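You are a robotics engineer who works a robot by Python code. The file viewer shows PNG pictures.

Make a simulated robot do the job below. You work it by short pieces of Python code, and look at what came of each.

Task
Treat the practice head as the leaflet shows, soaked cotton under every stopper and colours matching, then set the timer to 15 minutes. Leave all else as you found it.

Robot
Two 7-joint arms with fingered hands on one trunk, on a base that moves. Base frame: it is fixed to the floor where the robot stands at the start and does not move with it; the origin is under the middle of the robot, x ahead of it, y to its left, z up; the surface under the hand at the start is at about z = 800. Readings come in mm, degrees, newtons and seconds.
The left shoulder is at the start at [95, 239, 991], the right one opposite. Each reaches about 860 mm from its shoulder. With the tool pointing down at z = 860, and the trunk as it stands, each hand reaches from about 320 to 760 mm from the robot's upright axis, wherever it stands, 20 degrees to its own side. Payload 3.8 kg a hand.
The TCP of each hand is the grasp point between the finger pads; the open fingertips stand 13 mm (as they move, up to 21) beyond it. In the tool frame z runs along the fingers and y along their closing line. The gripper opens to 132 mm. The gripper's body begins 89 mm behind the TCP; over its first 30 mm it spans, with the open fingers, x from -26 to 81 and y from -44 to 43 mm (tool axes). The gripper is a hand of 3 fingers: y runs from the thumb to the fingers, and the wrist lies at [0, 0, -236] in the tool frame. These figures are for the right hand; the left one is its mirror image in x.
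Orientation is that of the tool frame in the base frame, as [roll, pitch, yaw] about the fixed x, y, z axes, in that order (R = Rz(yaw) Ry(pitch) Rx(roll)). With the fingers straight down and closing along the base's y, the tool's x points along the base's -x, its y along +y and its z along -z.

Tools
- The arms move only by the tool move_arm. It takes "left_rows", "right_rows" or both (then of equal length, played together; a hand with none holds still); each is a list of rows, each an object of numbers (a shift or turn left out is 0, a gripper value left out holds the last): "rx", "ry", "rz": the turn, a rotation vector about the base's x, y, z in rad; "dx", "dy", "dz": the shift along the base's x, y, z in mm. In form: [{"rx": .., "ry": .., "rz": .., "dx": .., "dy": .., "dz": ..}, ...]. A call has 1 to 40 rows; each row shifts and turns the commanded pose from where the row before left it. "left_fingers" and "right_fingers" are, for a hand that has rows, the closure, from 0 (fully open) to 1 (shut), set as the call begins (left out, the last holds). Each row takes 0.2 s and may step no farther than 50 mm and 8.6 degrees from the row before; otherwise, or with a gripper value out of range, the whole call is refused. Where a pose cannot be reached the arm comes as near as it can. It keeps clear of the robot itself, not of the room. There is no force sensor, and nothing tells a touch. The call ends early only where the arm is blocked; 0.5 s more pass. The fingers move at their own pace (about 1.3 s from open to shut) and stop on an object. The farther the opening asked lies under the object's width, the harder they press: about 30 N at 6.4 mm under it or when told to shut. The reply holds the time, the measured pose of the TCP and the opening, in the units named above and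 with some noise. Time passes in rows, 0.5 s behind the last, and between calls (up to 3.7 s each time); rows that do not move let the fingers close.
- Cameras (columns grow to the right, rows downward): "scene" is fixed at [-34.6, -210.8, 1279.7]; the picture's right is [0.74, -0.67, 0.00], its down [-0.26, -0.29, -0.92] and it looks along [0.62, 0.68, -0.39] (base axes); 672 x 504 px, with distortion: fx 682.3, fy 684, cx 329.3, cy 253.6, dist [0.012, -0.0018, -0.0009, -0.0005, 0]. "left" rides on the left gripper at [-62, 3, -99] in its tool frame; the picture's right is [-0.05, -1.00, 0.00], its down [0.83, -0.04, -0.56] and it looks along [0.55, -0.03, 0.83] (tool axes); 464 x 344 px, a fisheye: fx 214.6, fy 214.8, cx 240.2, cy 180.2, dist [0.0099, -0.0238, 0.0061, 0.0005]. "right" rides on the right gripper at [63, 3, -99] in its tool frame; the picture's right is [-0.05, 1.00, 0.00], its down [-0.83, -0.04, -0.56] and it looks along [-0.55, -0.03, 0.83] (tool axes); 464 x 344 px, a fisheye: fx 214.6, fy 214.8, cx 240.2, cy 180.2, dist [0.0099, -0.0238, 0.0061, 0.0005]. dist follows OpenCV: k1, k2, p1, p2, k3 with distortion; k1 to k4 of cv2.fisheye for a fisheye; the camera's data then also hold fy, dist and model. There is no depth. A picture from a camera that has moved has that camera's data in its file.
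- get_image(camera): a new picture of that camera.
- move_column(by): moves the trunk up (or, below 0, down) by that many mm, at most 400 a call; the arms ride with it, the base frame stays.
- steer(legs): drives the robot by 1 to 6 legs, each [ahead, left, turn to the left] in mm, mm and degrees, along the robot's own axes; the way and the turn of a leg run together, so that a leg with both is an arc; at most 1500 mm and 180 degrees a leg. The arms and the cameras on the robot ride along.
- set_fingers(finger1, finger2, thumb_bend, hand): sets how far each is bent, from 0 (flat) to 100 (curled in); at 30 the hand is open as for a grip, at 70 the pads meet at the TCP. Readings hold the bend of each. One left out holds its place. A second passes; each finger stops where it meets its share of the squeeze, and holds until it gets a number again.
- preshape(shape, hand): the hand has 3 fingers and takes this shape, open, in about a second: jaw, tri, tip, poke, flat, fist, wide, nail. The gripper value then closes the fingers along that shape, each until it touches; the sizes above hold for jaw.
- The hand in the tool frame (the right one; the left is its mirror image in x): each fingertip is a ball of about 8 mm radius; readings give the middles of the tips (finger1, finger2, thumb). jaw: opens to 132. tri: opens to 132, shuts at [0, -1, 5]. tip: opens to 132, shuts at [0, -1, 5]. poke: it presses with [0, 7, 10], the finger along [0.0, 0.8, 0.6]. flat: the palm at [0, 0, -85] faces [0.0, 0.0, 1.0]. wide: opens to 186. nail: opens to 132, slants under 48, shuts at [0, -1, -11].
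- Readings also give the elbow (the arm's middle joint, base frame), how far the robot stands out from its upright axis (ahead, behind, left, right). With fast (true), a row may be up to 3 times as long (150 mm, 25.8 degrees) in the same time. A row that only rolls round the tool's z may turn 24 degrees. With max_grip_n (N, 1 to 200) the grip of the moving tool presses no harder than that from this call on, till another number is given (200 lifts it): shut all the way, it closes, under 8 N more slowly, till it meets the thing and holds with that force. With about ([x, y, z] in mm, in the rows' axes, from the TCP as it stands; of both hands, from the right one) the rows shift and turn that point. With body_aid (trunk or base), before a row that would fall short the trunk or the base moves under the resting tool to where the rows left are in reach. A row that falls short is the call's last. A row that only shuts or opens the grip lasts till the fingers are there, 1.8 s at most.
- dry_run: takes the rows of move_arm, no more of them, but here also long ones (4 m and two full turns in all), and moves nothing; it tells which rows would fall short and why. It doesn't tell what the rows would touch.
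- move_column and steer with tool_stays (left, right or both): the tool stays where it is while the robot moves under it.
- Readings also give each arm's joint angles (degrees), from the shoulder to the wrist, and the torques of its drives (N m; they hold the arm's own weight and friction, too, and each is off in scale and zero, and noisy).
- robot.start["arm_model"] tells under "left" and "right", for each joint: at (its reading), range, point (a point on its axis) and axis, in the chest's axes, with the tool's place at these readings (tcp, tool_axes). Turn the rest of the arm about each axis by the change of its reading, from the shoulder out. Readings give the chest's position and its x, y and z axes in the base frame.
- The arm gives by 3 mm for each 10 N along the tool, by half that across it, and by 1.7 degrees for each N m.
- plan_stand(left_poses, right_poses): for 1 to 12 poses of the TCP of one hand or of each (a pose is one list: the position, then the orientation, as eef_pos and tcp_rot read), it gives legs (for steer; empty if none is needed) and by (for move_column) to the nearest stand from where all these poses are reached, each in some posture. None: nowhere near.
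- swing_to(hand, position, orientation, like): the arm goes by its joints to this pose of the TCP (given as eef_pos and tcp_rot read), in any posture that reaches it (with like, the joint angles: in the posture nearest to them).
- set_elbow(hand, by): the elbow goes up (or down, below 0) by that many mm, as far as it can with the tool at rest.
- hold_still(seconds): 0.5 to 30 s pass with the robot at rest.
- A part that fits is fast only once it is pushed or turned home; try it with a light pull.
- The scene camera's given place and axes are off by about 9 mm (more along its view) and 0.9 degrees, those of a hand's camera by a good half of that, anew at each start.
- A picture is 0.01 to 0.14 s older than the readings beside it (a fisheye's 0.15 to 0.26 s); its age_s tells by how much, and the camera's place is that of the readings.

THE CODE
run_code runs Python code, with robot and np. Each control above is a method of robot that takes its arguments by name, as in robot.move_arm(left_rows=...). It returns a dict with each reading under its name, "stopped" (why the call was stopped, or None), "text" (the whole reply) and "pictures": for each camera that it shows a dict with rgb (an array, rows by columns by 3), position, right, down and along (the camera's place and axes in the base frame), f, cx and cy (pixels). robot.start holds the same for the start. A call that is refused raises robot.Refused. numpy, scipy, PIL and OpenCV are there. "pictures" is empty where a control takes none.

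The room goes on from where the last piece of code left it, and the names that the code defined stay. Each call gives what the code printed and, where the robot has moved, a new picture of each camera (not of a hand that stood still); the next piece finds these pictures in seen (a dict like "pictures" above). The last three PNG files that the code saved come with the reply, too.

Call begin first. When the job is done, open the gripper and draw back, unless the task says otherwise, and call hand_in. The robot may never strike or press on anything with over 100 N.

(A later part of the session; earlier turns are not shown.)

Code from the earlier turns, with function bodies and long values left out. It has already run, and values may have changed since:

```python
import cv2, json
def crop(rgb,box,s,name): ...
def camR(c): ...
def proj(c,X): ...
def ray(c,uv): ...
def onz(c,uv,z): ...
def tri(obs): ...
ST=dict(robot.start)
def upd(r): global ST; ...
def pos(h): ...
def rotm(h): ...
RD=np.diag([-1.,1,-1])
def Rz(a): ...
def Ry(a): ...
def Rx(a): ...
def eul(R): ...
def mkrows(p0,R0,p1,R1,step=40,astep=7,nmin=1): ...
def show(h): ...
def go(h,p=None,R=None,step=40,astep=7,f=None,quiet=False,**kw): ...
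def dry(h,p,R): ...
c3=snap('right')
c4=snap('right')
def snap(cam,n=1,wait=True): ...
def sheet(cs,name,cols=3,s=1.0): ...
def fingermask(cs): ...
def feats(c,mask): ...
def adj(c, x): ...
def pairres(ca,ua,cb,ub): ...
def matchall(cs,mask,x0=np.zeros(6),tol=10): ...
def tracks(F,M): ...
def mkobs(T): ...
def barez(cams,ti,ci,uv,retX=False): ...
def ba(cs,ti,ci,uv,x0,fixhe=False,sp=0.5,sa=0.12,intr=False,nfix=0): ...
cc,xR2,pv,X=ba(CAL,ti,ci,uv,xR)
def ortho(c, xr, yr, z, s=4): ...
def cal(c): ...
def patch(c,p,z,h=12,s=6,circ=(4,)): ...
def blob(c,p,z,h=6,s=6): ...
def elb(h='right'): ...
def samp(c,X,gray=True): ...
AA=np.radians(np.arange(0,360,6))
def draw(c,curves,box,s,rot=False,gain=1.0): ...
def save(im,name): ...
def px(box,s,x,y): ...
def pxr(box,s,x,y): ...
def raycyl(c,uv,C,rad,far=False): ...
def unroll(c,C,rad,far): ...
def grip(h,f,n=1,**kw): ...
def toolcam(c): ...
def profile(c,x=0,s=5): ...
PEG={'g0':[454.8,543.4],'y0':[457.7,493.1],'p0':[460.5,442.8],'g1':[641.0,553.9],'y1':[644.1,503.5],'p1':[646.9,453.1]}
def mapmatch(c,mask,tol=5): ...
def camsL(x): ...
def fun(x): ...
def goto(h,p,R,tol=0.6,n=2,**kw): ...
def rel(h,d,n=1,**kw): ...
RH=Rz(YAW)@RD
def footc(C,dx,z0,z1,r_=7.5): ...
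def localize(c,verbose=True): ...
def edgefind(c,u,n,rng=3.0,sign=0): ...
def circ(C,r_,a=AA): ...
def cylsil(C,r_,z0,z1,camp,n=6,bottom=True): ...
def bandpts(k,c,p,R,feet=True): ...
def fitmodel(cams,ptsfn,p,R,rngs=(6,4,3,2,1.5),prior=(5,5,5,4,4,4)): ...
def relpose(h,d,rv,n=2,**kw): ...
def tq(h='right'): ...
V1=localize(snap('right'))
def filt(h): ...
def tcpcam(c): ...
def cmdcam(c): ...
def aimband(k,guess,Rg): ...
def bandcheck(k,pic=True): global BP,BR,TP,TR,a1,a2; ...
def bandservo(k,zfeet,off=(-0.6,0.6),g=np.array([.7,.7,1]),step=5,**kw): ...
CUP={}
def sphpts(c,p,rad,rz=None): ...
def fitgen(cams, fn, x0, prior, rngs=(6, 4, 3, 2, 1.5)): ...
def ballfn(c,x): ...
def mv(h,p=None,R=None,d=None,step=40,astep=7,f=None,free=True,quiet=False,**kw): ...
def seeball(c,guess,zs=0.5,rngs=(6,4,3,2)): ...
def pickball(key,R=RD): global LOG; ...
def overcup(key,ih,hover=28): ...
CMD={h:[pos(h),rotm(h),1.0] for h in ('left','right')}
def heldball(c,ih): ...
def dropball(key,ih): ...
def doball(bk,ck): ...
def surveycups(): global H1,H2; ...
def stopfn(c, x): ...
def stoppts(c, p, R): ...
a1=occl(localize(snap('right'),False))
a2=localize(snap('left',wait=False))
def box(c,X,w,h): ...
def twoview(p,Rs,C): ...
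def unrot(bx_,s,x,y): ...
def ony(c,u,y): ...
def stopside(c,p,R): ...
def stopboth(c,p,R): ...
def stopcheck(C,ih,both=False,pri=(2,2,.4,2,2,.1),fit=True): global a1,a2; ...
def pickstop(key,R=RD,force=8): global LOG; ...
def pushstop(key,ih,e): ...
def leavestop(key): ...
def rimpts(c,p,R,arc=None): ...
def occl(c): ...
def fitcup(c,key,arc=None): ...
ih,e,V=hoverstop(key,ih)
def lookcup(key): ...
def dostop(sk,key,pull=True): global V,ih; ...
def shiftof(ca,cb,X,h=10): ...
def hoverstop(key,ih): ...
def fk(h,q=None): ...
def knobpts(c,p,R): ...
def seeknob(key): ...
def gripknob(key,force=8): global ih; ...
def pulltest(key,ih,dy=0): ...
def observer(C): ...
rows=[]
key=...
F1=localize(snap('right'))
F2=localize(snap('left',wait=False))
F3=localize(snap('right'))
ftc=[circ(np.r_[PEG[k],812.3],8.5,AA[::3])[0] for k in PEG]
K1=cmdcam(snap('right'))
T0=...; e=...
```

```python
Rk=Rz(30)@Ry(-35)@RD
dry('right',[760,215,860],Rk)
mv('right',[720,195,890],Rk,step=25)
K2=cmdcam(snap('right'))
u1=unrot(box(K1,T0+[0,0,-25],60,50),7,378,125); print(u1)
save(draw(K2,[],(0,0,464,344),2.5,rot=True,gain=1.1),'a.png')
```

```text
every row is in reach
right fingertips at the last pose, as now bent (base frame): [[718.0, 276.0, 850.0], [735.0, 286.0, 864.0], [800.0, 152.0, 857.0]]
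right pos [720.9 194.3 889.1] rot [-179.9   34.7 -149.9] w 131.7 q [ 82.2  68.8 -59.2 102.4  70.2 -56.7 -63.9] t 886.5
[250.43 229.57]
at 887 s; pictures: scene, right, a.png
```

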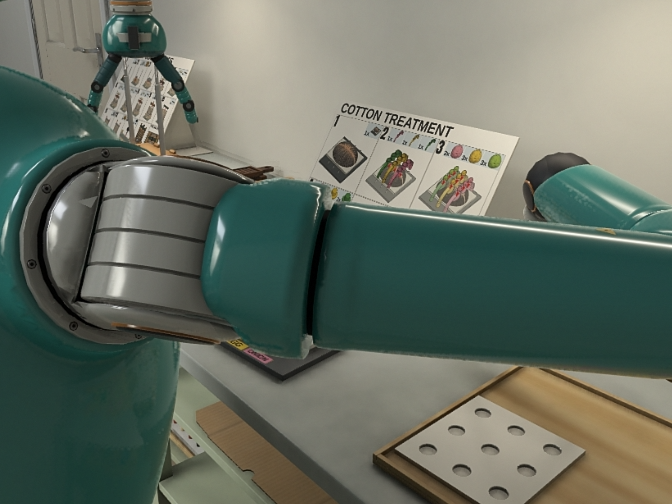

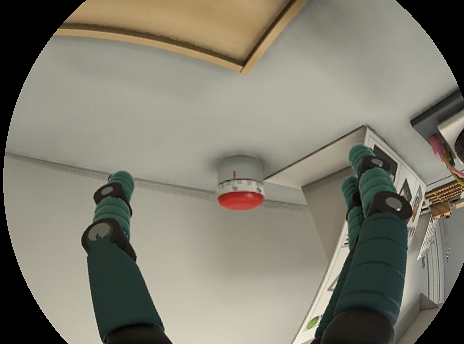

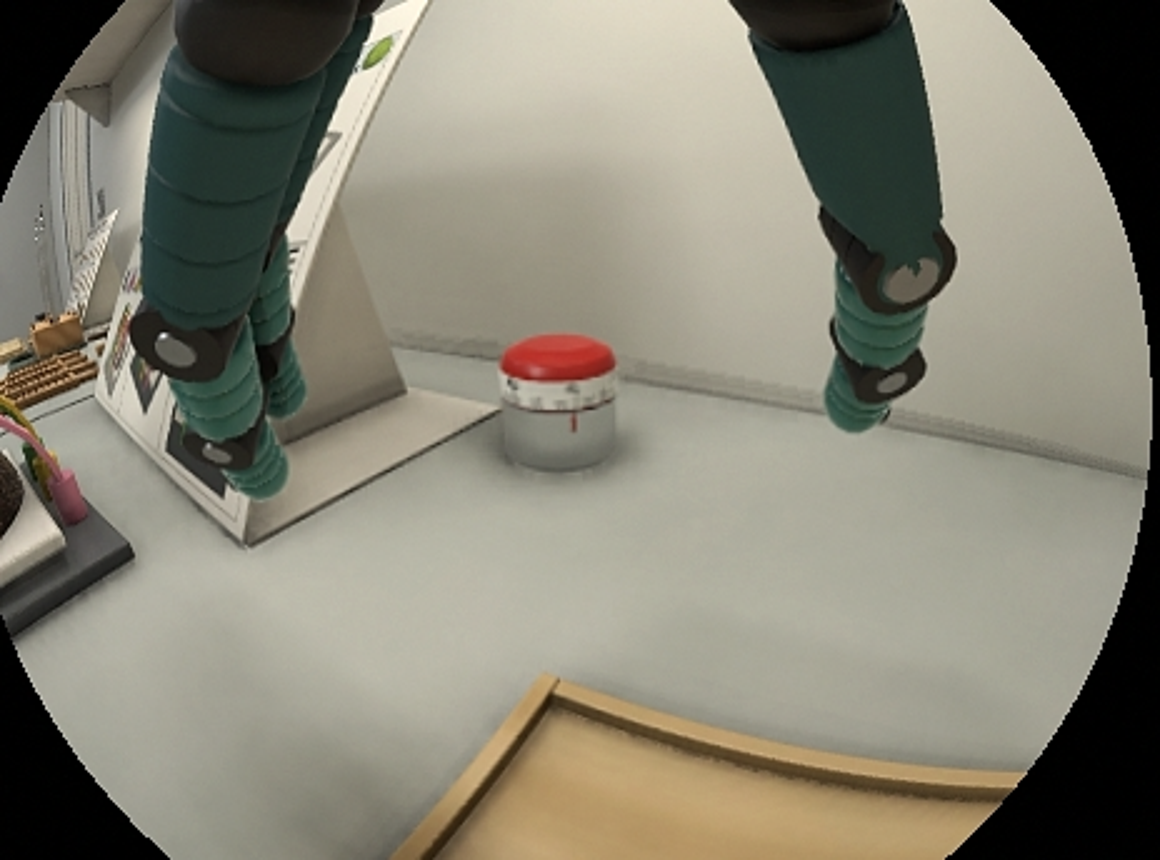

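```python
Xt,e=tri([(K1,u1),(K2,unrot((0,0,464,344),2.5,557,350)),(cal(c3),np.array([230.3,236.5]))]); print(Xt,e)
print('wall/table edge',onz(K2,[unrot((0,0,464,344),2.5,*u) for u in ((420,352),(700,398),(1000,458))],802))
print('leaflet base corners',onz(K2,[unrot((0,0,464,344),2.5,*u) for u in ((246,546),(500,411),(406,392))],802))
mv('right',[790,232,862],Rz(30)@Ry(-40)@RD,step=20)
K3=cmdcam(snap('right'))
mv('right',[765,205,870],quiet=True,step=20)
mv('right',[815,200,862],Rz(70)@Ry(-35)@RD,step=20)
K4=cmdcam(snap('right'))
sheet([draw(c,[],box(c,Xt+[0,0,-25],55,50),7,rot=True,gain=1.15) for c in (K3,K4)],'a.png',cols=2)
```

```text
[859.23 273.95 859.42] [[0.3, -1.1], [0.3, 0.5], [-0.2, 0.4]]
wall/table edge [[989.63 495.89 802.  ]
 [969.19 220.89 802.  ]
 [947.94   8.3  802.  ]]
leaflet base corners [[704.82 353.75 802.  ]
 [892.43 336.42 802.  ]
 [895.66 425.83 802.  ]]
right pos [788.7 231.1 861.1] rot [-179.6   39.7 -149.8] w 131.7 q [ 83.   56.5 -60.4  86.   65.8 -49.9 -68.8] t 888.4
right pos [813.3 199.8 862.2] rot [-179.9   34.9 -109.8] w 131.7 q [  90.6   42.9  -53.5   38.2  104.2  -71.2 -153.4] t 891.4
at 892 s; pictures: scene, right, a.png
```

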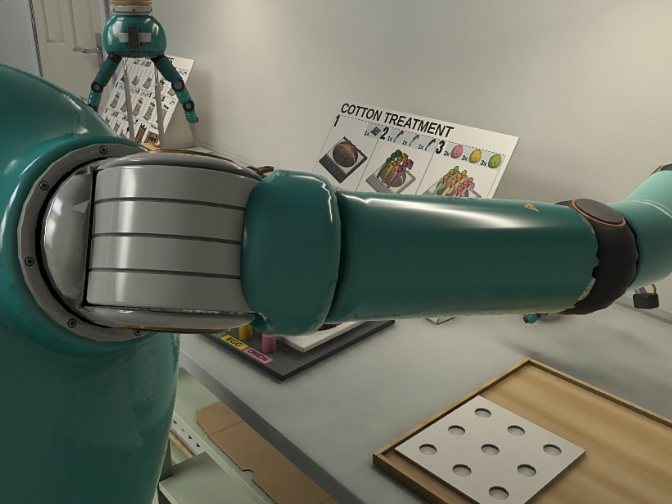

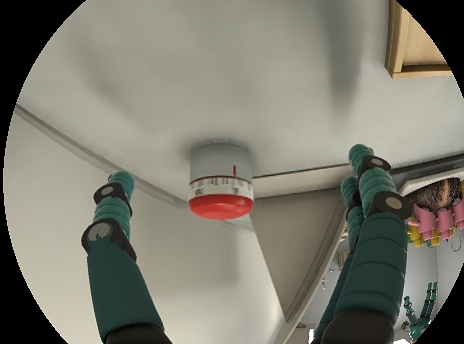

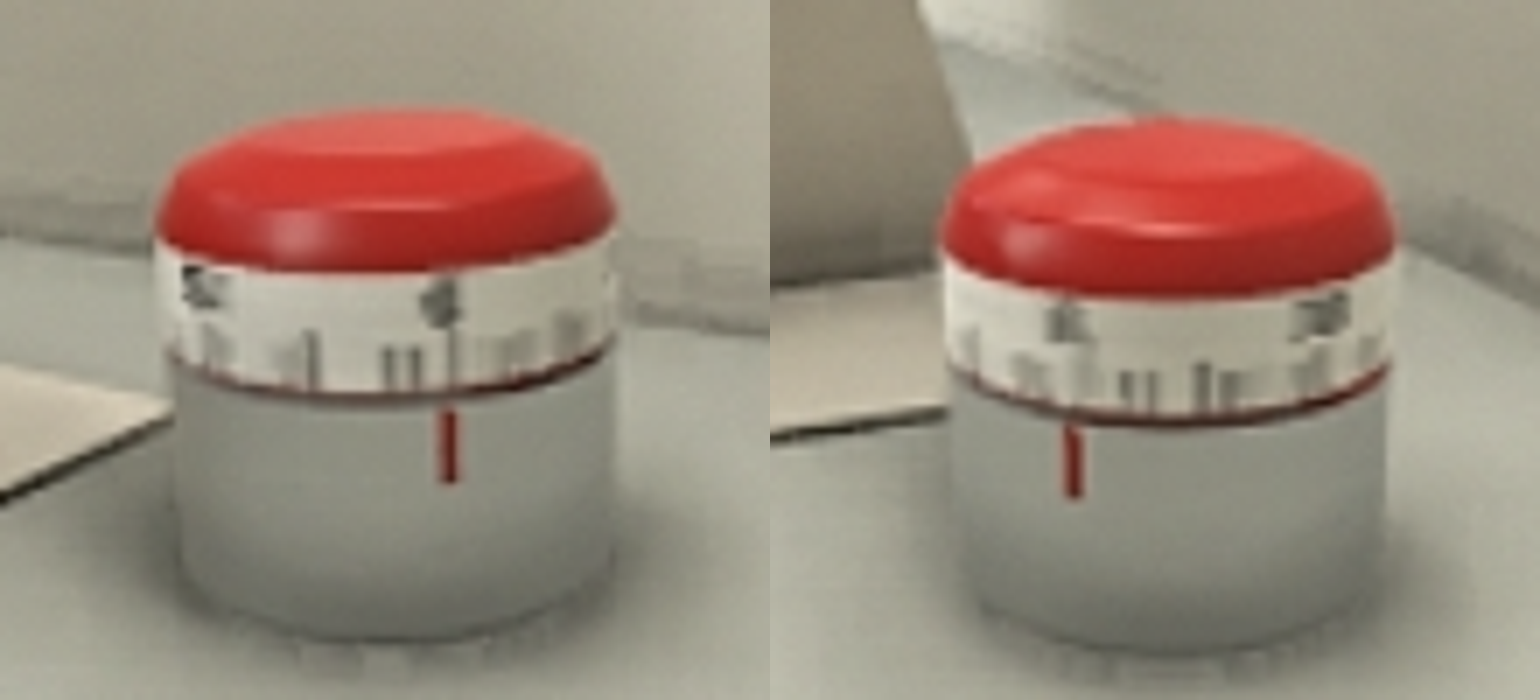

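```python
def timfn(c,x):
    # cx,cy,r,z seam,z red edge
    a=np.arctan2(c['position'][1]-x[1],c['position'][0]-x[0])
    p1,t1=cylsil(x[:2],x[2],x[3]-2,x[4]+3,c['position'],n=6,bottom=False)
    p2,t2=circ([x[0],x[1],x[4]],x[2],a+np.linspace(-1.1,1.1,20)); p3,t3=circ([x[0],x[1],x[3]],x[2],a+np.linspace(-1.1,1.1,20))
    return np.vstack([p1,p2,p3]),np.vstack([t1,t2,t3])
print([raycyl(K3,unrot(box(K3,Xt+[0,0,-25],55,50),7,390,y),np.r_[Xt[:2],0],30.5) for y in (210,272,395,640)],raycyl(K3,unrot(box(K3,Xt+[0,0,-25],55,50),7,449,440),np.r_[Xt[:2],0],30))
z1=raycyl(K3,unrot(box(K3,Xt+[0,0,-25],55,50),7,390,393),np.r_[Xt[:2],0],30.5)[1]; z2=raycyl(K3,unrot(box(K3,Xt+[0,0,-25],55,50),7,390,272),np.r_[Xt[:2],0],30.5)[1]
TM,res=fitgen([K1,K2,K3,K4],timfn,[Xt[0],Xt[1],30.5,z1,z2],[4,4,2,3,3],rngs=(3,2,1.5,1.2)); print(TM,res)
Rk=Rz(48)@Ry(-45)@RD; dirk=np.array([np.cos(np.radians(48)),np.sin(np.radians(48)),0])
mv('right',np.r_[TM[:2],885]-85*dirk,Rk,step=20)
dry('right',np.r_[TM[:2],872]+15*dirk,Rk)
```

```text
[(-148.0, 859.5), (-148.0, 852.3), (-149.0, 837.5), (-151.0, 805.2)] (-136.0, 831.1)
[862.01 273.89  30.66 836.93 851.17] [0.49, 0.39, 0.4, 0.68]
right pos [804.5 209.8 884.8] rot [ 179.8   44.8 -132.6] w 131.7 q [  81.7   58.   -56.1   74.2   94.7  -46.  -111.9] t 893.0
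every row is in reach
right fingertips at the last pose, as now bent (base frame): [[814.0, 331.0, 860.0], [825.0, 343.0, 877.0], [930.0, 237.0, 869.0]]
at 893 s; pictures: scene, right
```

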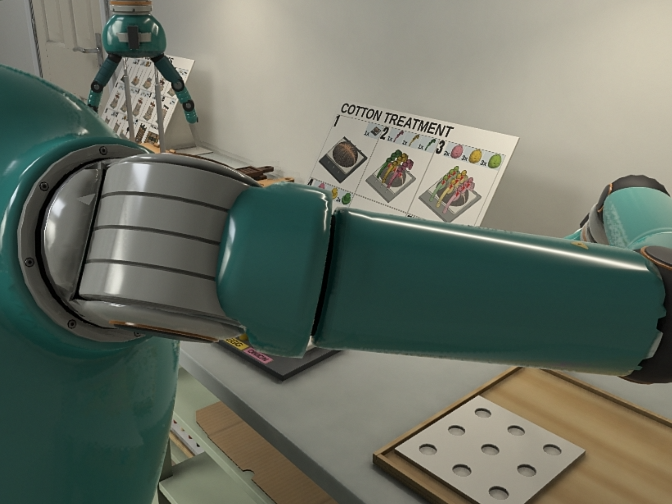

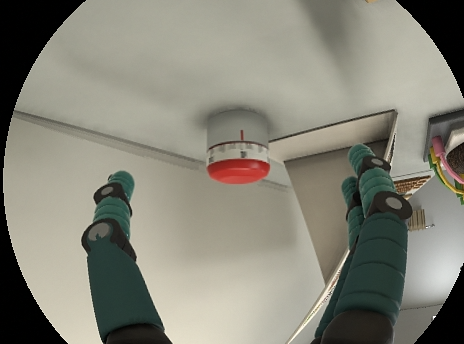

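```python
Rk=Rz(44)@Ry(-55)@RD; dirk=np.array([np.cos(np.radians(44)),np.sin(np.radians(44)),0])
mv('right',np.r_[TM[:2],880]-70*dirk,Rk,f=0.22,step=20,quiet=True)
KS=[]
for s_,z in ((0,876),(12,874),(20,874),(24,876)):
    mv('right',np.r_[TM[:2],z]+s_*dirk,step=15,quiet=True); KS.append(cmdcam(snap('right')))
show('right')
def unrollT(c,a0=-136,span=80,x=None):
    x=TM if x is None else x
    a=np.radians(a0+np.arange(-span,span,.125)); z=np.arange(x[4]+2,x[3]-11,-1/15)
    A,Z=np.meshgrid(a,z); X=np.stack([x[0]+x[2]*np.cos(A),x[1]+x[2]*np.sin(A),Z],-1).reshape(-1,3)
    u=proj(c,X).astype(np.float32).reshape(*A.shape,2)
    return cv2.remap(np.asarray(c['rgb']).astype(np.uint8),u[...,0],u[...,1],cv2.INTER_CUBIC).astype(float)
Us=[]
for c in KS:
    x,res=fitgen([c],timfn,TM,[2,2,.05,1,1],rngs=(4,3,2,1.5)); print(x,res); Us.append(unrollT(c,x=x))
save(np.clip(np.vstack([Us[-1],np.mean(Us,0)])*1.15,0,255),'b.png')
save(draw(KS[-1],[],box(KS[-1],np.r_[TM[:2],838],90,80),5,rot=True,gain=1.15),'a.png')
```

```text
right pos [879.3 291.1 875.2] rot [ 179.9   55.  -136.3] w 101.9 q [  84.7   39.8  -53.1   53.1   92.9  -36.1 -118.3] t 899.4
[860.33 273.41  30.66 836.09 850.32] [0.16]
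[859.98 273.26  30.66 835.73 850.01] [0.2]
[859.65 272.79  30.67 836.9  851.06] [0.18]
[859.33 272.98  30.66 836.33 850.45] [0.21]
Traceback (most recent call last):
  File "code84", line 17, in <module>
    save(np.clip(np.vstack([Us[-1],np.mean(Us,0)])*1.15,0,255),'b.png')
                                   ~~~~~~~^^^^^^
ValueError: setting an array element with a sequence. The requested array has an inhomogeneous shape after 1 dimensions. The detected shape was (4,) + inhomogeneous part.
at 899 s; pictures: scene, right
```

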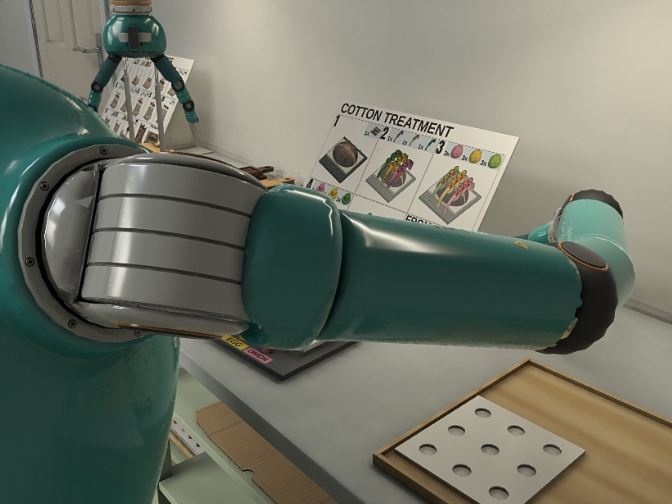

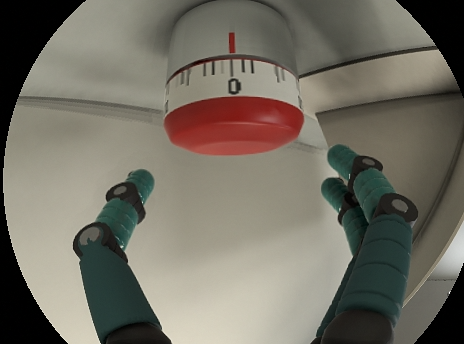

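```python
def unrollT(c,a0=-136,span=80,x=None):
    x=TM if x is None else x
    a=np.radians(a0+np.arange(-span,span,.125)); z=x[4]+2-np.arange(400)/15
    A,Z=np.meshgrid(a,z); X=np.stack([x[0]+x[2]*np.cos(A),x[1]+x[2]*np.sin(A),Z],-1).reshape(-1,3)
    u=proj(c,X).astype(np.float32).reshape(*A.shape,2)
    return cv2.remap(np.asarray(c['rgb']).astype(np.uint8),u[...,0],u[...,1],cv2.INTER_CUBIC).astype(float)
def fitT(c,x0=None): return fitgen([c],timfn,TM if x0 is None else x0,[2,2,.05,1,1],rngs=(4,3,2,1.5))[0]
TM=np.array([860.3,273.3,30.66,836.3,850.5])
Us=[unrollT(c,x=fitT(c)) for c in KS]
save(np.clip(np.vstack([Us[-1],np.mean(Us,0)])*1.3,0,255),'b.png')
# other directions
mv('right',np.r_[TM[:2],878]-40*dirk,step=20,quiet=True)
outs=[]
for yw in (12,72):
    dk=np.array([np.cos(np.radians(yw)),np.sin(np.radians(yw)),0]); R_=Rz(yw)@Ry(-55)@RD
    print(yw); dry('right',np.r_[TM[:2],878]-40*dk,R_); dry('right',np.r_[TM[:2],876]+15*dk,R_)
```

```text
12
every row is in reach
right fingertips at the last pose, as now bent (base frame): [[804.0, 322.0, 863.0], [818.0, 325.0, 883.0], [835.0, 206.0, 874.0]]
every row is in reach
right fingertips at the last pose, as now bent (base frame): [[858.0, 333.0, 861.0], [871.0, 336.0, 881.0], [889.0, 217.0, 872.0]]
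72
right hand would fall short: row 2 (row 2: joint 7 at its end (1 is at the shoulder); short by 2.0 mm and 3.0 degrees; the last pose is in reach with the trunk moved by -50.0 mm; with body_aid the robot looks for a place from which the rows are in reach)
right fingertips at the last pose, as now bent (base frame): [[789.0, 250.0, 863.0], [793.0, 264.0, 883.0], [905.0, 220.0, 874.0]]
right hand would fall short: row 2 (row 2: joint 7 at its end (1 is at the shoulder); short by 10.0 mm and 5.0 degrees; the last pose is in reach with the trunk moved by -50.0 mm; with body_aid the robot looks for a place from which the rows are in reach)
right fingertips at the last pose, as now bent (base frame): [[806.0, 303.0, 861.0], [810.0, 316.0, 881.0], [922.0, 272.0, 872.0]]
at 901 s; pictures: scene, right, b.png
```

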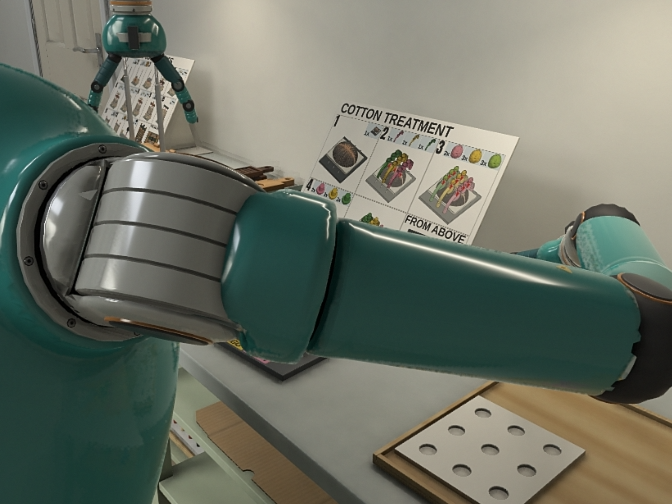

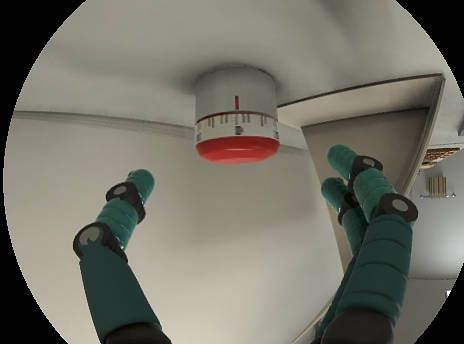

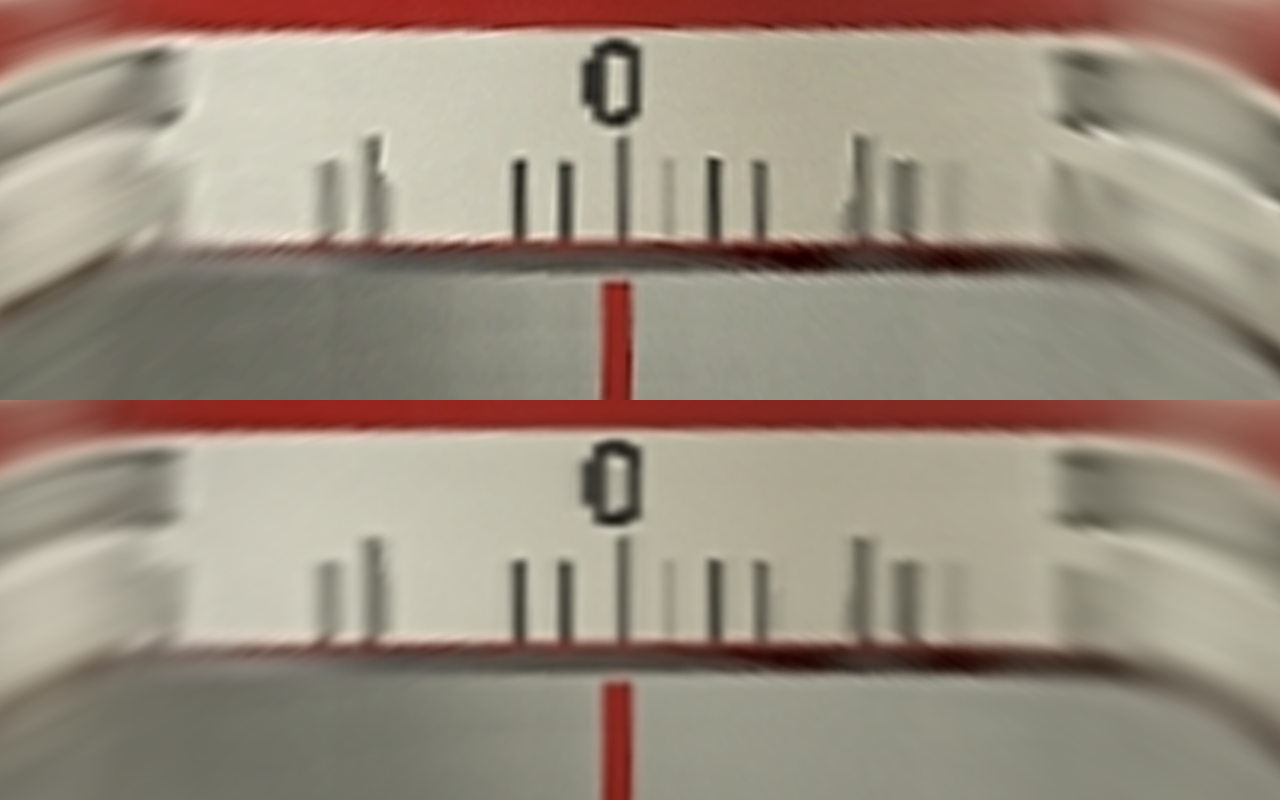

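```python
mv('right',np.r_[TM[:2],895]-45*dirk,step=20,quiet=True,f=0.8)
yw=8; dk=np.array([np.cos(np.radians(yw)),np.sin(np.radians(yw)),0]); R_=Rz(yw)@Ry(-55)@RD
mv('right',np.r_[TM[:2],895]-45*dk+[0,-8,0],R_,step=20,astep=5,quiet=True)
mv('right',np.r_[TM[:2],893]+10*dk+[0,-8,0],step=15)
K5=cmdcam(snap('right')); x=fitT(K5); print(x)
save(np.clip(unrollT(K5,a0=-175,x=x)*1.3,0,255),'b.png')
save(draw(K5,[],box(K5,np.r_[TM[:2],838],90,70),5,rot=True,gain=1.15),'a.png')
```

```text
right pos [870.8 266.2 892.9] rot [ 179.9   54.9 -172. ] w 25.2 q [ 82.2  40.  -53.7  75.3  28.6 -53.3 -37.4] t 904.7
[859.8  274.17  30.66 836.84 850.88]
at 905 s; pictures: scene, right, b.png, a.png
```

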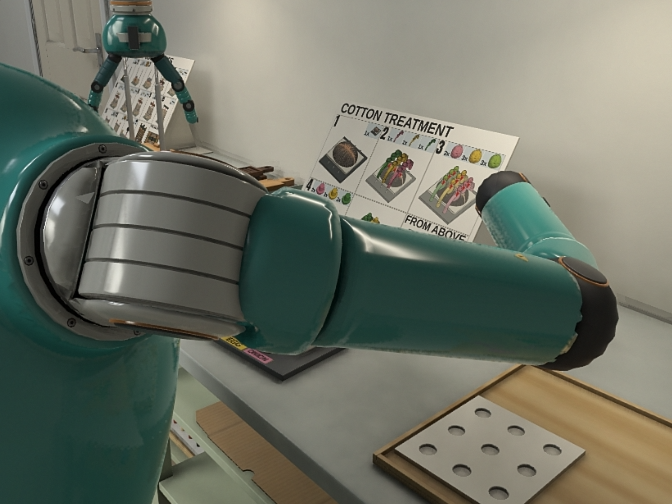

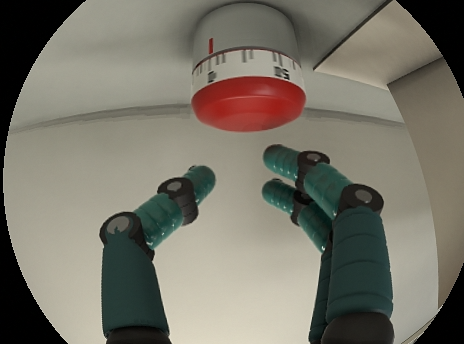

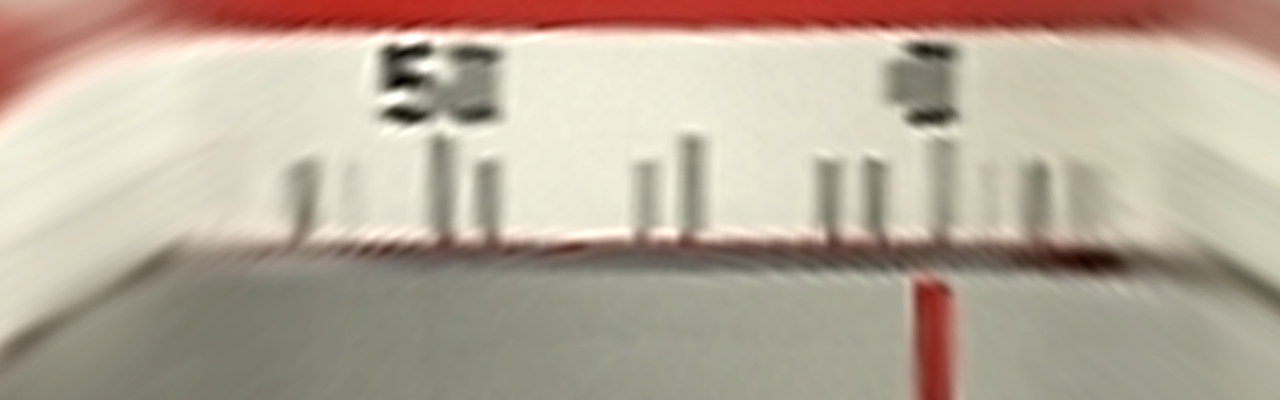

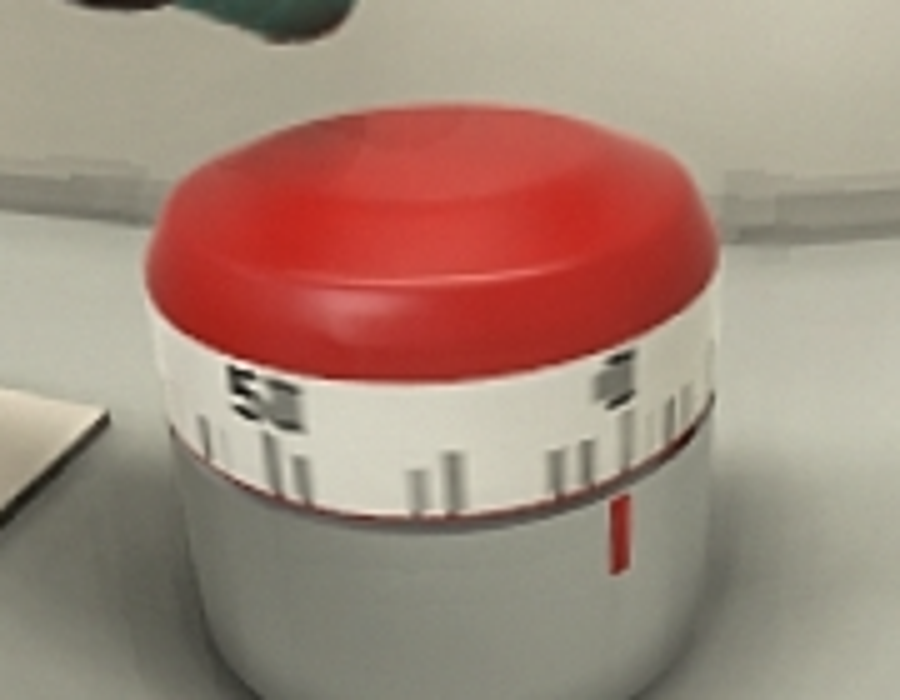

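```python
mv('right',np.r_[TM[:2],900]-90*dk+[0,-20,0],step=25,quiet=True)
mv('right',[680,200,960],Rz(45)@RD,step=25)
ps=[list(np.r_[TM[:2],z])+eul(Rz(y)@RD) for z in (849.5,920) for y in (115,70,25)]
print(robot.plan_stand(right_poses=ps)['text'])
mv('left',[380,780,960],Rx(-20)@Rz(90)@RD)
W=cmdcam(snap('left'))
grid=[]
for yy,col in ((383,0),(483,3)):
    for x_ in (200,250,300,350,400):
        grid.append((np.array([[x_,yy,z] for z in np.arange(0,1000,15)]),col))
save(draw(W,[g for g in grid if g[1]==0],(40,60,300,300),4.5,rot=True,gain=1.5),'a.png')
```

```text
right pos [678.5 198.8 960.1] rot [ 179.9    0.1 -134.7] w 25.2 q [  99.1   52.6  -56.5   79.5   86.9 -102.8  -87.4] t 909.0
legs: [[0.0, -75.0, 0.0], [0.0, 0.0, 60.0]]
by: -100.0
left pos [377.9 779.7 958.3] rot [179.8 -19.9 -89.9] w 131.8 q [-21.8  80.8  56.  124.1 -66.4  95.8  26.1] t 910.9
at 911 s; pictures: scene, right, left, a.png
```

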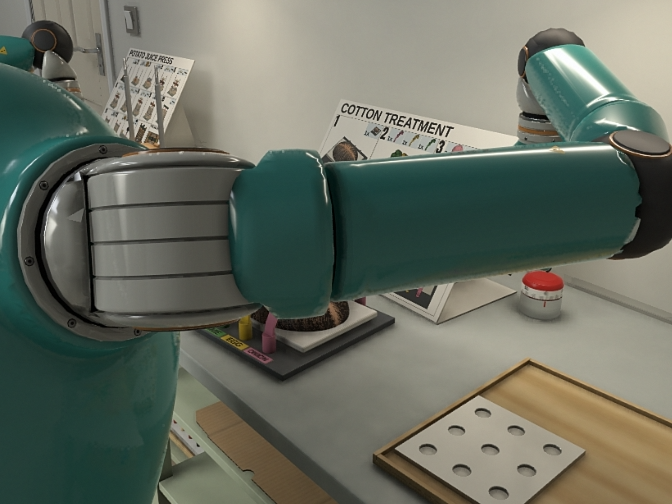

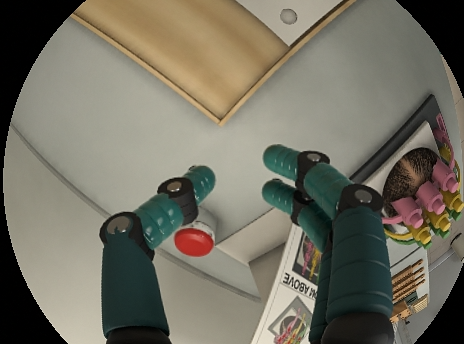

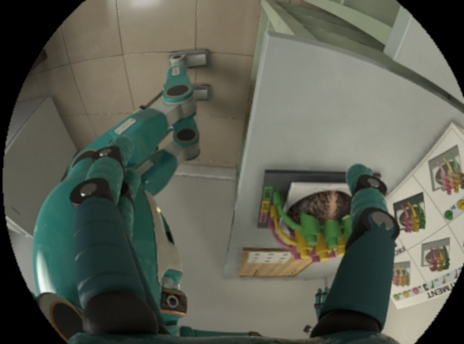

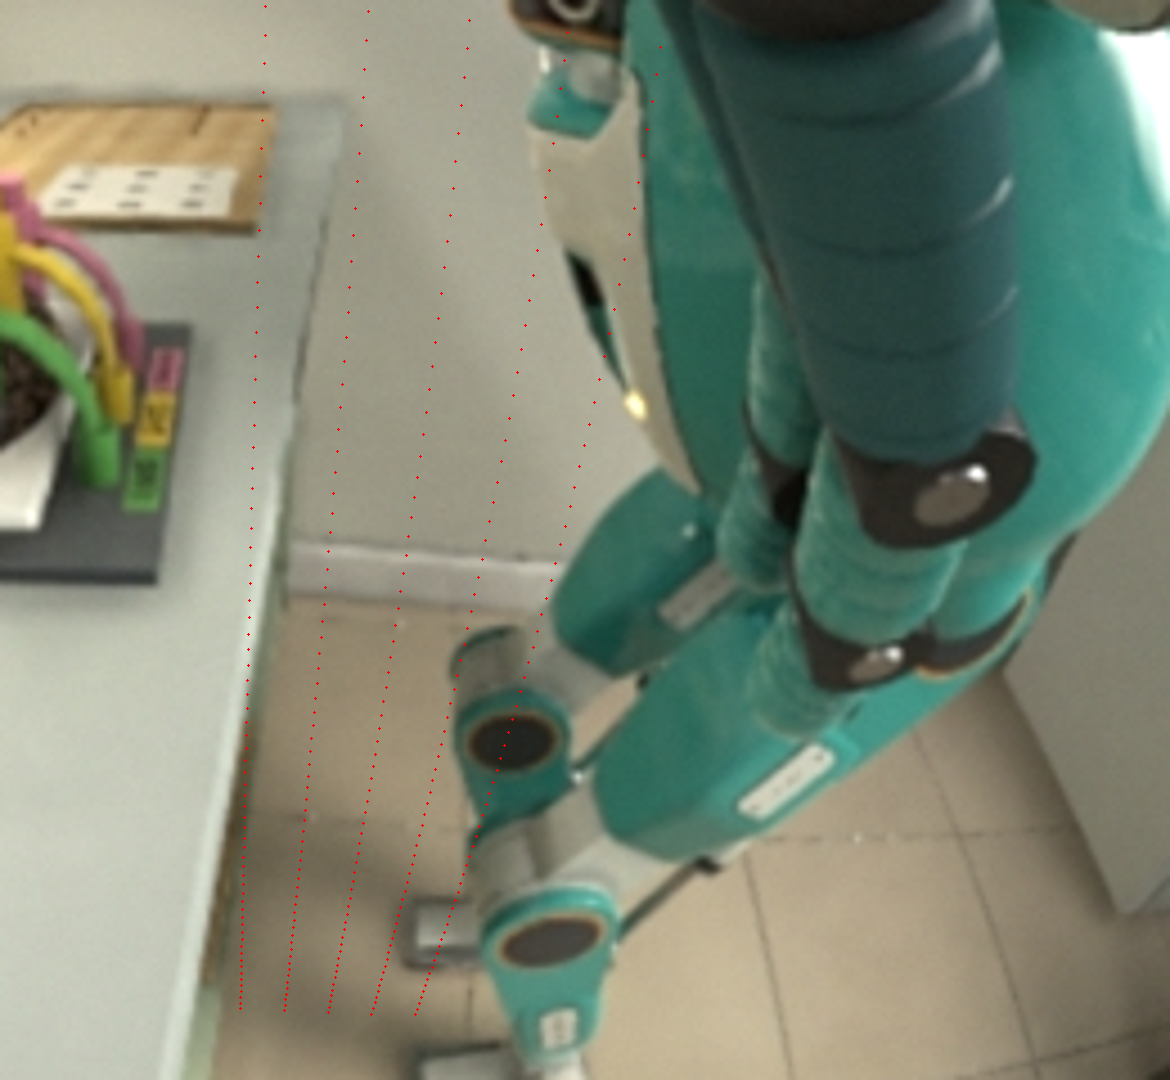

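```python
mv('left',[380,740,1060],Rz(50)@RD,quiet=True)
mv('right',[690,170,970],Rz(45)@RD,quiet=True)
r=upd(robot.steer(legs=[[50,0,0],[0,0,20]],tool_stays='right')); print(ST['robot x, y, heading'],ST['stands out'],r['stopped'])
upd(robot.hold_still(seconds=0.5))
CMD={h:[pos(h),rotm(h),1.0] for h in ('left','right')}; show('right'); show('left')
def dryseq(h,seq):
    p,R,_=CMD[h]; rows=[]
    for p1,R1 in seq:
        rows+=mkrows(p,R,p1,R1,100,20); p,R=np.array(p1,float),R1
    print(len(rows),robot.dry_run(**{h+'_rows':rows})['text'])
for y0 in (130,115):
    dryseq('right',[([760,200,940],Rz(y0)@RD),(np.r_[TM[:2],930],Rz(y0)@RD),(np.r_[TM[:2],846],Rz(y0)@RD),(np.r_[TM[:2],846],Rz(y0-100)@RD),(np.r_[TM[:2],900],Rz(y0-100)@RD)])
```

```text
STOPPED stopped in leg 1: the robot was blocked (the scanner: something stands in the base's way); the commanded pose is now the measured one
[131.8, 383.3, 0.2] [614.0, 280.0, 627.0, 482.0] stopped in leg 1: the robot was blocked (the scanner: something stands in the base's way); the commanded pose is now the measured one
right pos [689.4 168.8 969.4] rot [ 179.9    0.  -134.8] w 25.2 q [  96.9   58.4  -54.2   85.4   88.6 -103.9  -87.1] t 917.3
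left pos [ 408.9  740.5 1060.5] rot [-179.9    0.2 -129.9] w 131.8 q [-10.7 100.5  65.1 129.2 -59.7 107.8  10.1] t 917.3
14 right hand would fall short: row 5, 6, 7, 8, 9, 10, 11, 12, 13, 14 (row 5: joint 7 at its end (1 is at the shoulder); short by 8.0 mm and 9.0 degrees; no clear posture reaches the last pose from here; it does with the base 100.0 mm ahead and 0.0 to the left; it does with the tool turned by [15.0, -26.0, 0.0] degrees about the base axes; with body_aid the robot looks for a place from which the rows are in reach)
right fingertips at the last pose, as now bent (base frame): [[839.0, 286.0, 895.0], [860.0, 298.0, 896.0], [871.0, 254.0, 897.0]]
13 right hand would fall short: row 5, 6, 7, 8, 9, 10, 11, 12, 13 (row 5: joint 7 at its end (1 is at the shoulder); short by 34.0 mm and 1.0 degrees; no clear posture reaches the last pose from here; it does with the base 100.0 mm ahead and 0.0 to the left; it does with the tool turned by [8.0, -29.0, 0.0] degrees about the base axes; with body_aid the robot looks for a place from which the rows are in reach)
right fingertips at the last pose, as now bent (base frame): [[843.0, 292.0, 895.0], [867.0, 297.0, 896.0], [866.0, 252.0, 897.0]]
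at 917 s; pictures: scene, right, left
```

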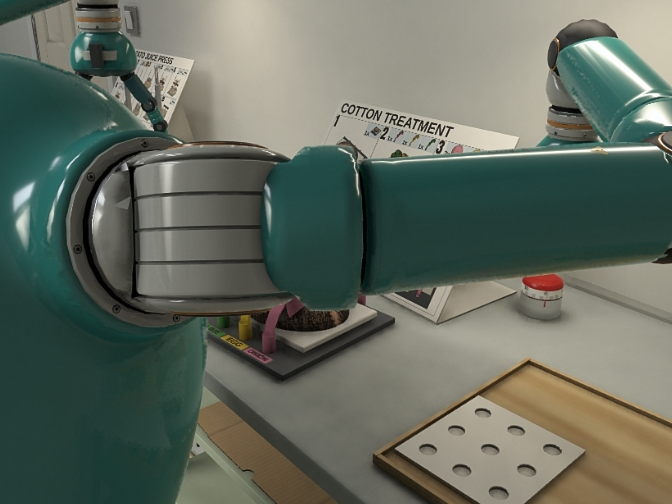

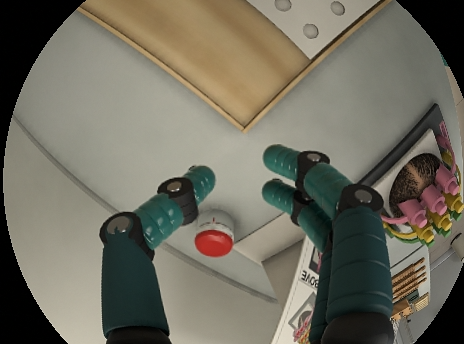

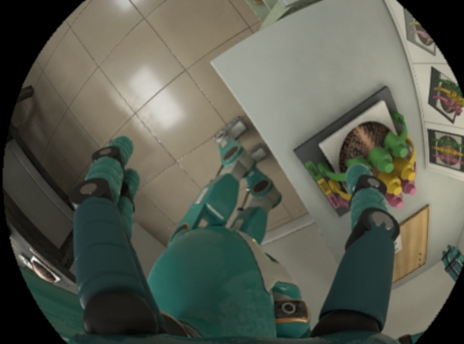

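```python
r=upd(robot.steer(legs=[[-50,0,0],[0,0,40]],tool_stays='right')); print(ST['robot x, y, heading'],ST['stands out'],r['stopped'])
upd(robot.hold_still(seconds=0.5))
CMD={h:[pos(h),rotm(h),1.0] for h in ('left','right')}; show('right'); show('left'); print(ST['right_elbow'],ST['left_elbow'])
for y0 in (125,110):
    dryseq('right',[([760,200,940],Rz(y0)@RD),(np.r_[TM[:2],930],Rz(y0)@RD),(np.r_[TM[:2],846],Rz(y0)@RD),(np.r_[TM[:2],846],Rz(y0-100)@RD),(np.r_[TM[:2],900],Rz(y0-100)@RD)])
```

```text
[79.6, 383.5, 39.5] [368.0, 280.0, 628.0, 619.0] None
right pos [688.2 166.7 970.3] rot [-179.9    0.4 -135. ] w 25.2 q [ 63.4 128.9 -59.6 106.1 118.7 -72.1 -97.3] t 925.1
left pos [  66.8  836.7 1059.5] rot [-179.9    0.2  -90.1] w 131.8 q [-10.7 100.5  65.1 129.2 -59.7 107.8  10.1] t 925.1
[441.7, 13.3, 1282.7] [-212.5, 859.5, 1191.3]
14 right hand would fall short: row 6, 7, 8, 9 (row 6: joint 7 at its end (1 is at the shoulder); short by 42.0 mm and 0.0 degrees; another posture of the arm reaches the last pose; with body_aid the robot looks for a place from which the rows are in reach)
right fingertips at the last pose, as now bent (base frame): [[841.0, 289.0, 894.0], [863.0, 298.0, 895.0], [870.0, 254.0, 896.0]]
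13 every row is in reach
right fingertips at the last pose, as now bent (base frame): [[845.0, 293.0, 894.0], [869.0, 296.0, 895.0], [864.0, 252.0, 896.0]]
at 925 s; pictures: scene, left
```

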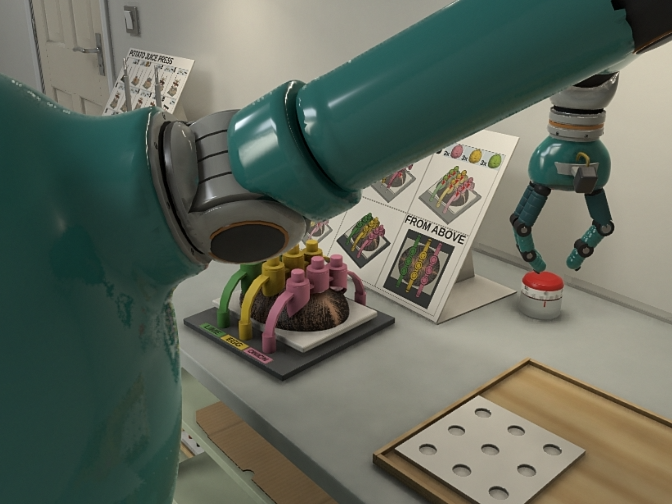

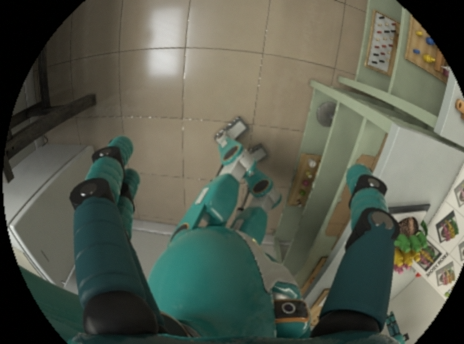

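```python
print('leaflet top right',tri([(cal(c4),pxr((60,0,400,260),3.6,853,216)),(cal(c3),np.array([258.5,303.]))]))
Y0=107
mv('right',[770,210,945],Rz(Y0)@RD,f=0.33,step=25)
mv('right',[850,260,925],step=15); print(ST['right_elbow'])
def timtop(c,x):
    p1,t1=circ([x[0],x[1],850.5],30.66,AA[::2]); return p1,t1
def seetimer():
    c=occl(cmdcam(snap('right'))); a=np.arctan2(c['position'][1]-TM[1],c['position'][0]-TM[0])
    def fn(c,x):
        p2,t2=circ([x[0],x[1],850.5+x[2]],30.66,a+np.linspace(-1.5,1.5,30)); p3,t3=circ([x[0],x[1],836.3+x[2]],30.66,a+np.linspace(-.8,.8,12))
        return np.vstack([p2,p3]),np.vstack([t2,t3])
    x,res=fitgen([c],fn,[TM[0],TM[1],0],[4,4,.4],rngs=(6,4,3,2,1.5)); print('timer',x,res)
    return x,c,draw(c,[fn(c,x)[0]],box(c,np.r_[x[:2],845],110,90),4,rot=True,gain=1.2)
x,c,v=seetimer(); save(v,'a.png')
```

```text
leaflet top right (array([ 863.54,  340.83, 1063.11]), [[-0.7, -1.1], [0.6, 0.8]])
right pos [769.9 209.  945.6] rot [179.9  -0.1 -73.3] w 87.0 q [  66.4  108.3  -53.1   86.9  107.3  -83.2 -156.9] t 927.5
right pos [850.7 260.2 925.5] rot [179.8  -0.1 -73.2] w 87.0 q [  77.7   85.9  -51.6   59.2   92.4  -93.3 -164. ] t 929.4
[584.5, 124.6, 1143.0]
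timer [860.68 271.41   0.09] [0.16]
at 930 s; pictures: scene, right, a.png
```

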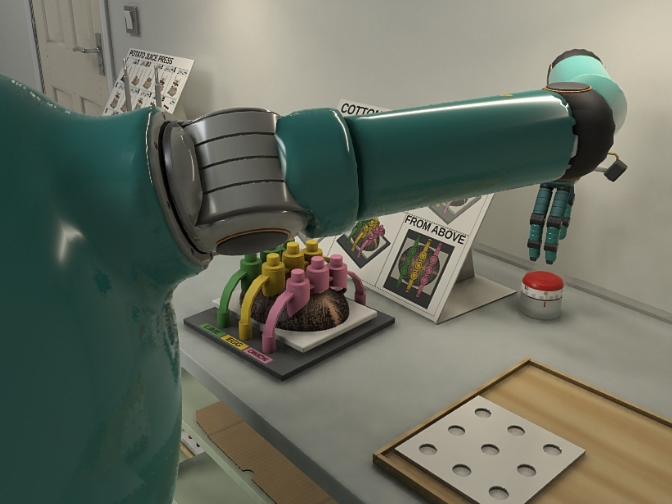

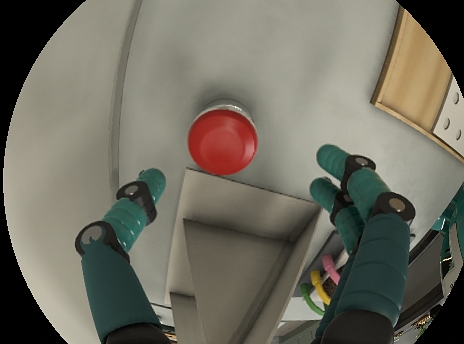

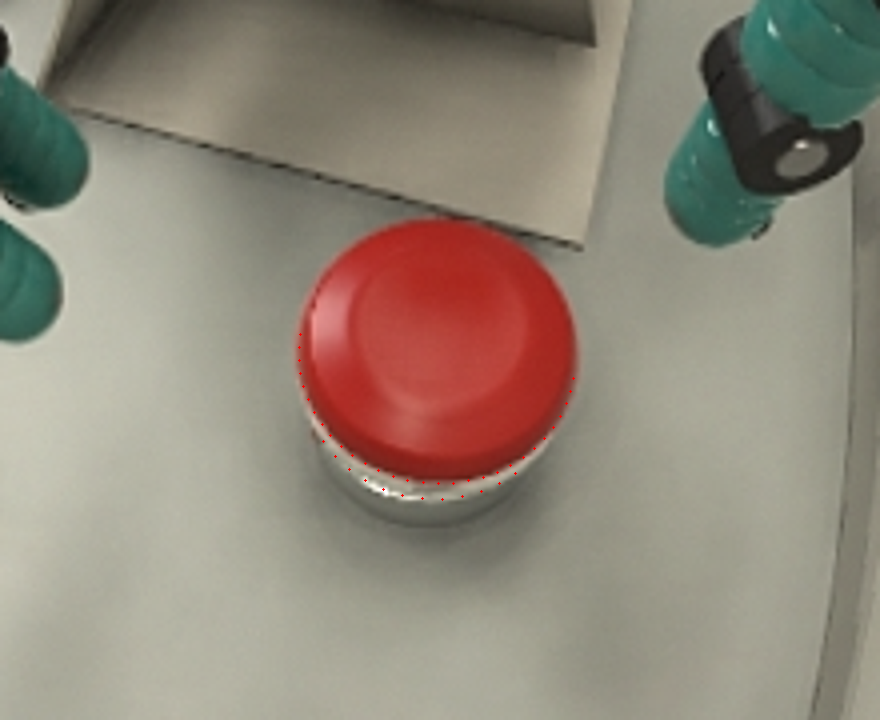

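```python
Rg=Rz(Y0)@RD; TT=np.array([0,1.2,0])
S0=snap('scene')
TC=x[:2].copy()
mv('right',np.r_[TC,895]-Rg@TT,Rg,step=10,quiet=True)
x,c,v1=seetimer(); TC=x[:2].copy()
mv('right',np.r_[TC,872]-Rg@TT,step=8,quiet=True)
mv('right',np.r_[TC,850]-Rg@TT,step=6)
x,c,v2=seetimer(); print('in tool',Rg.T@(np.r_[x[:2],850]-CMD['right'][0]))
S1=snap('scene')
def sview(S,s=9): return draw(S,[],(500,255,585,330),s,gain=1.15)
save(np.hstack([cv2.resize(v2,(825,675)),sview(S1)]),'a.png')
```

```text
timer [860.49 272.07   0.15] [0.17]
right pos [862.2 273.2 849.7] rot [-180.     0.   -72.7] w 87.0 q [  74.9   80.1  -56.5   54.    93.   -84.4 -166.1] t 934.2
timer [860.36 270.99   0.57] [0.27]
in tool [ 1.09  1.77 -0.05]
at 935 s; pictures: scene, right, a.png
```

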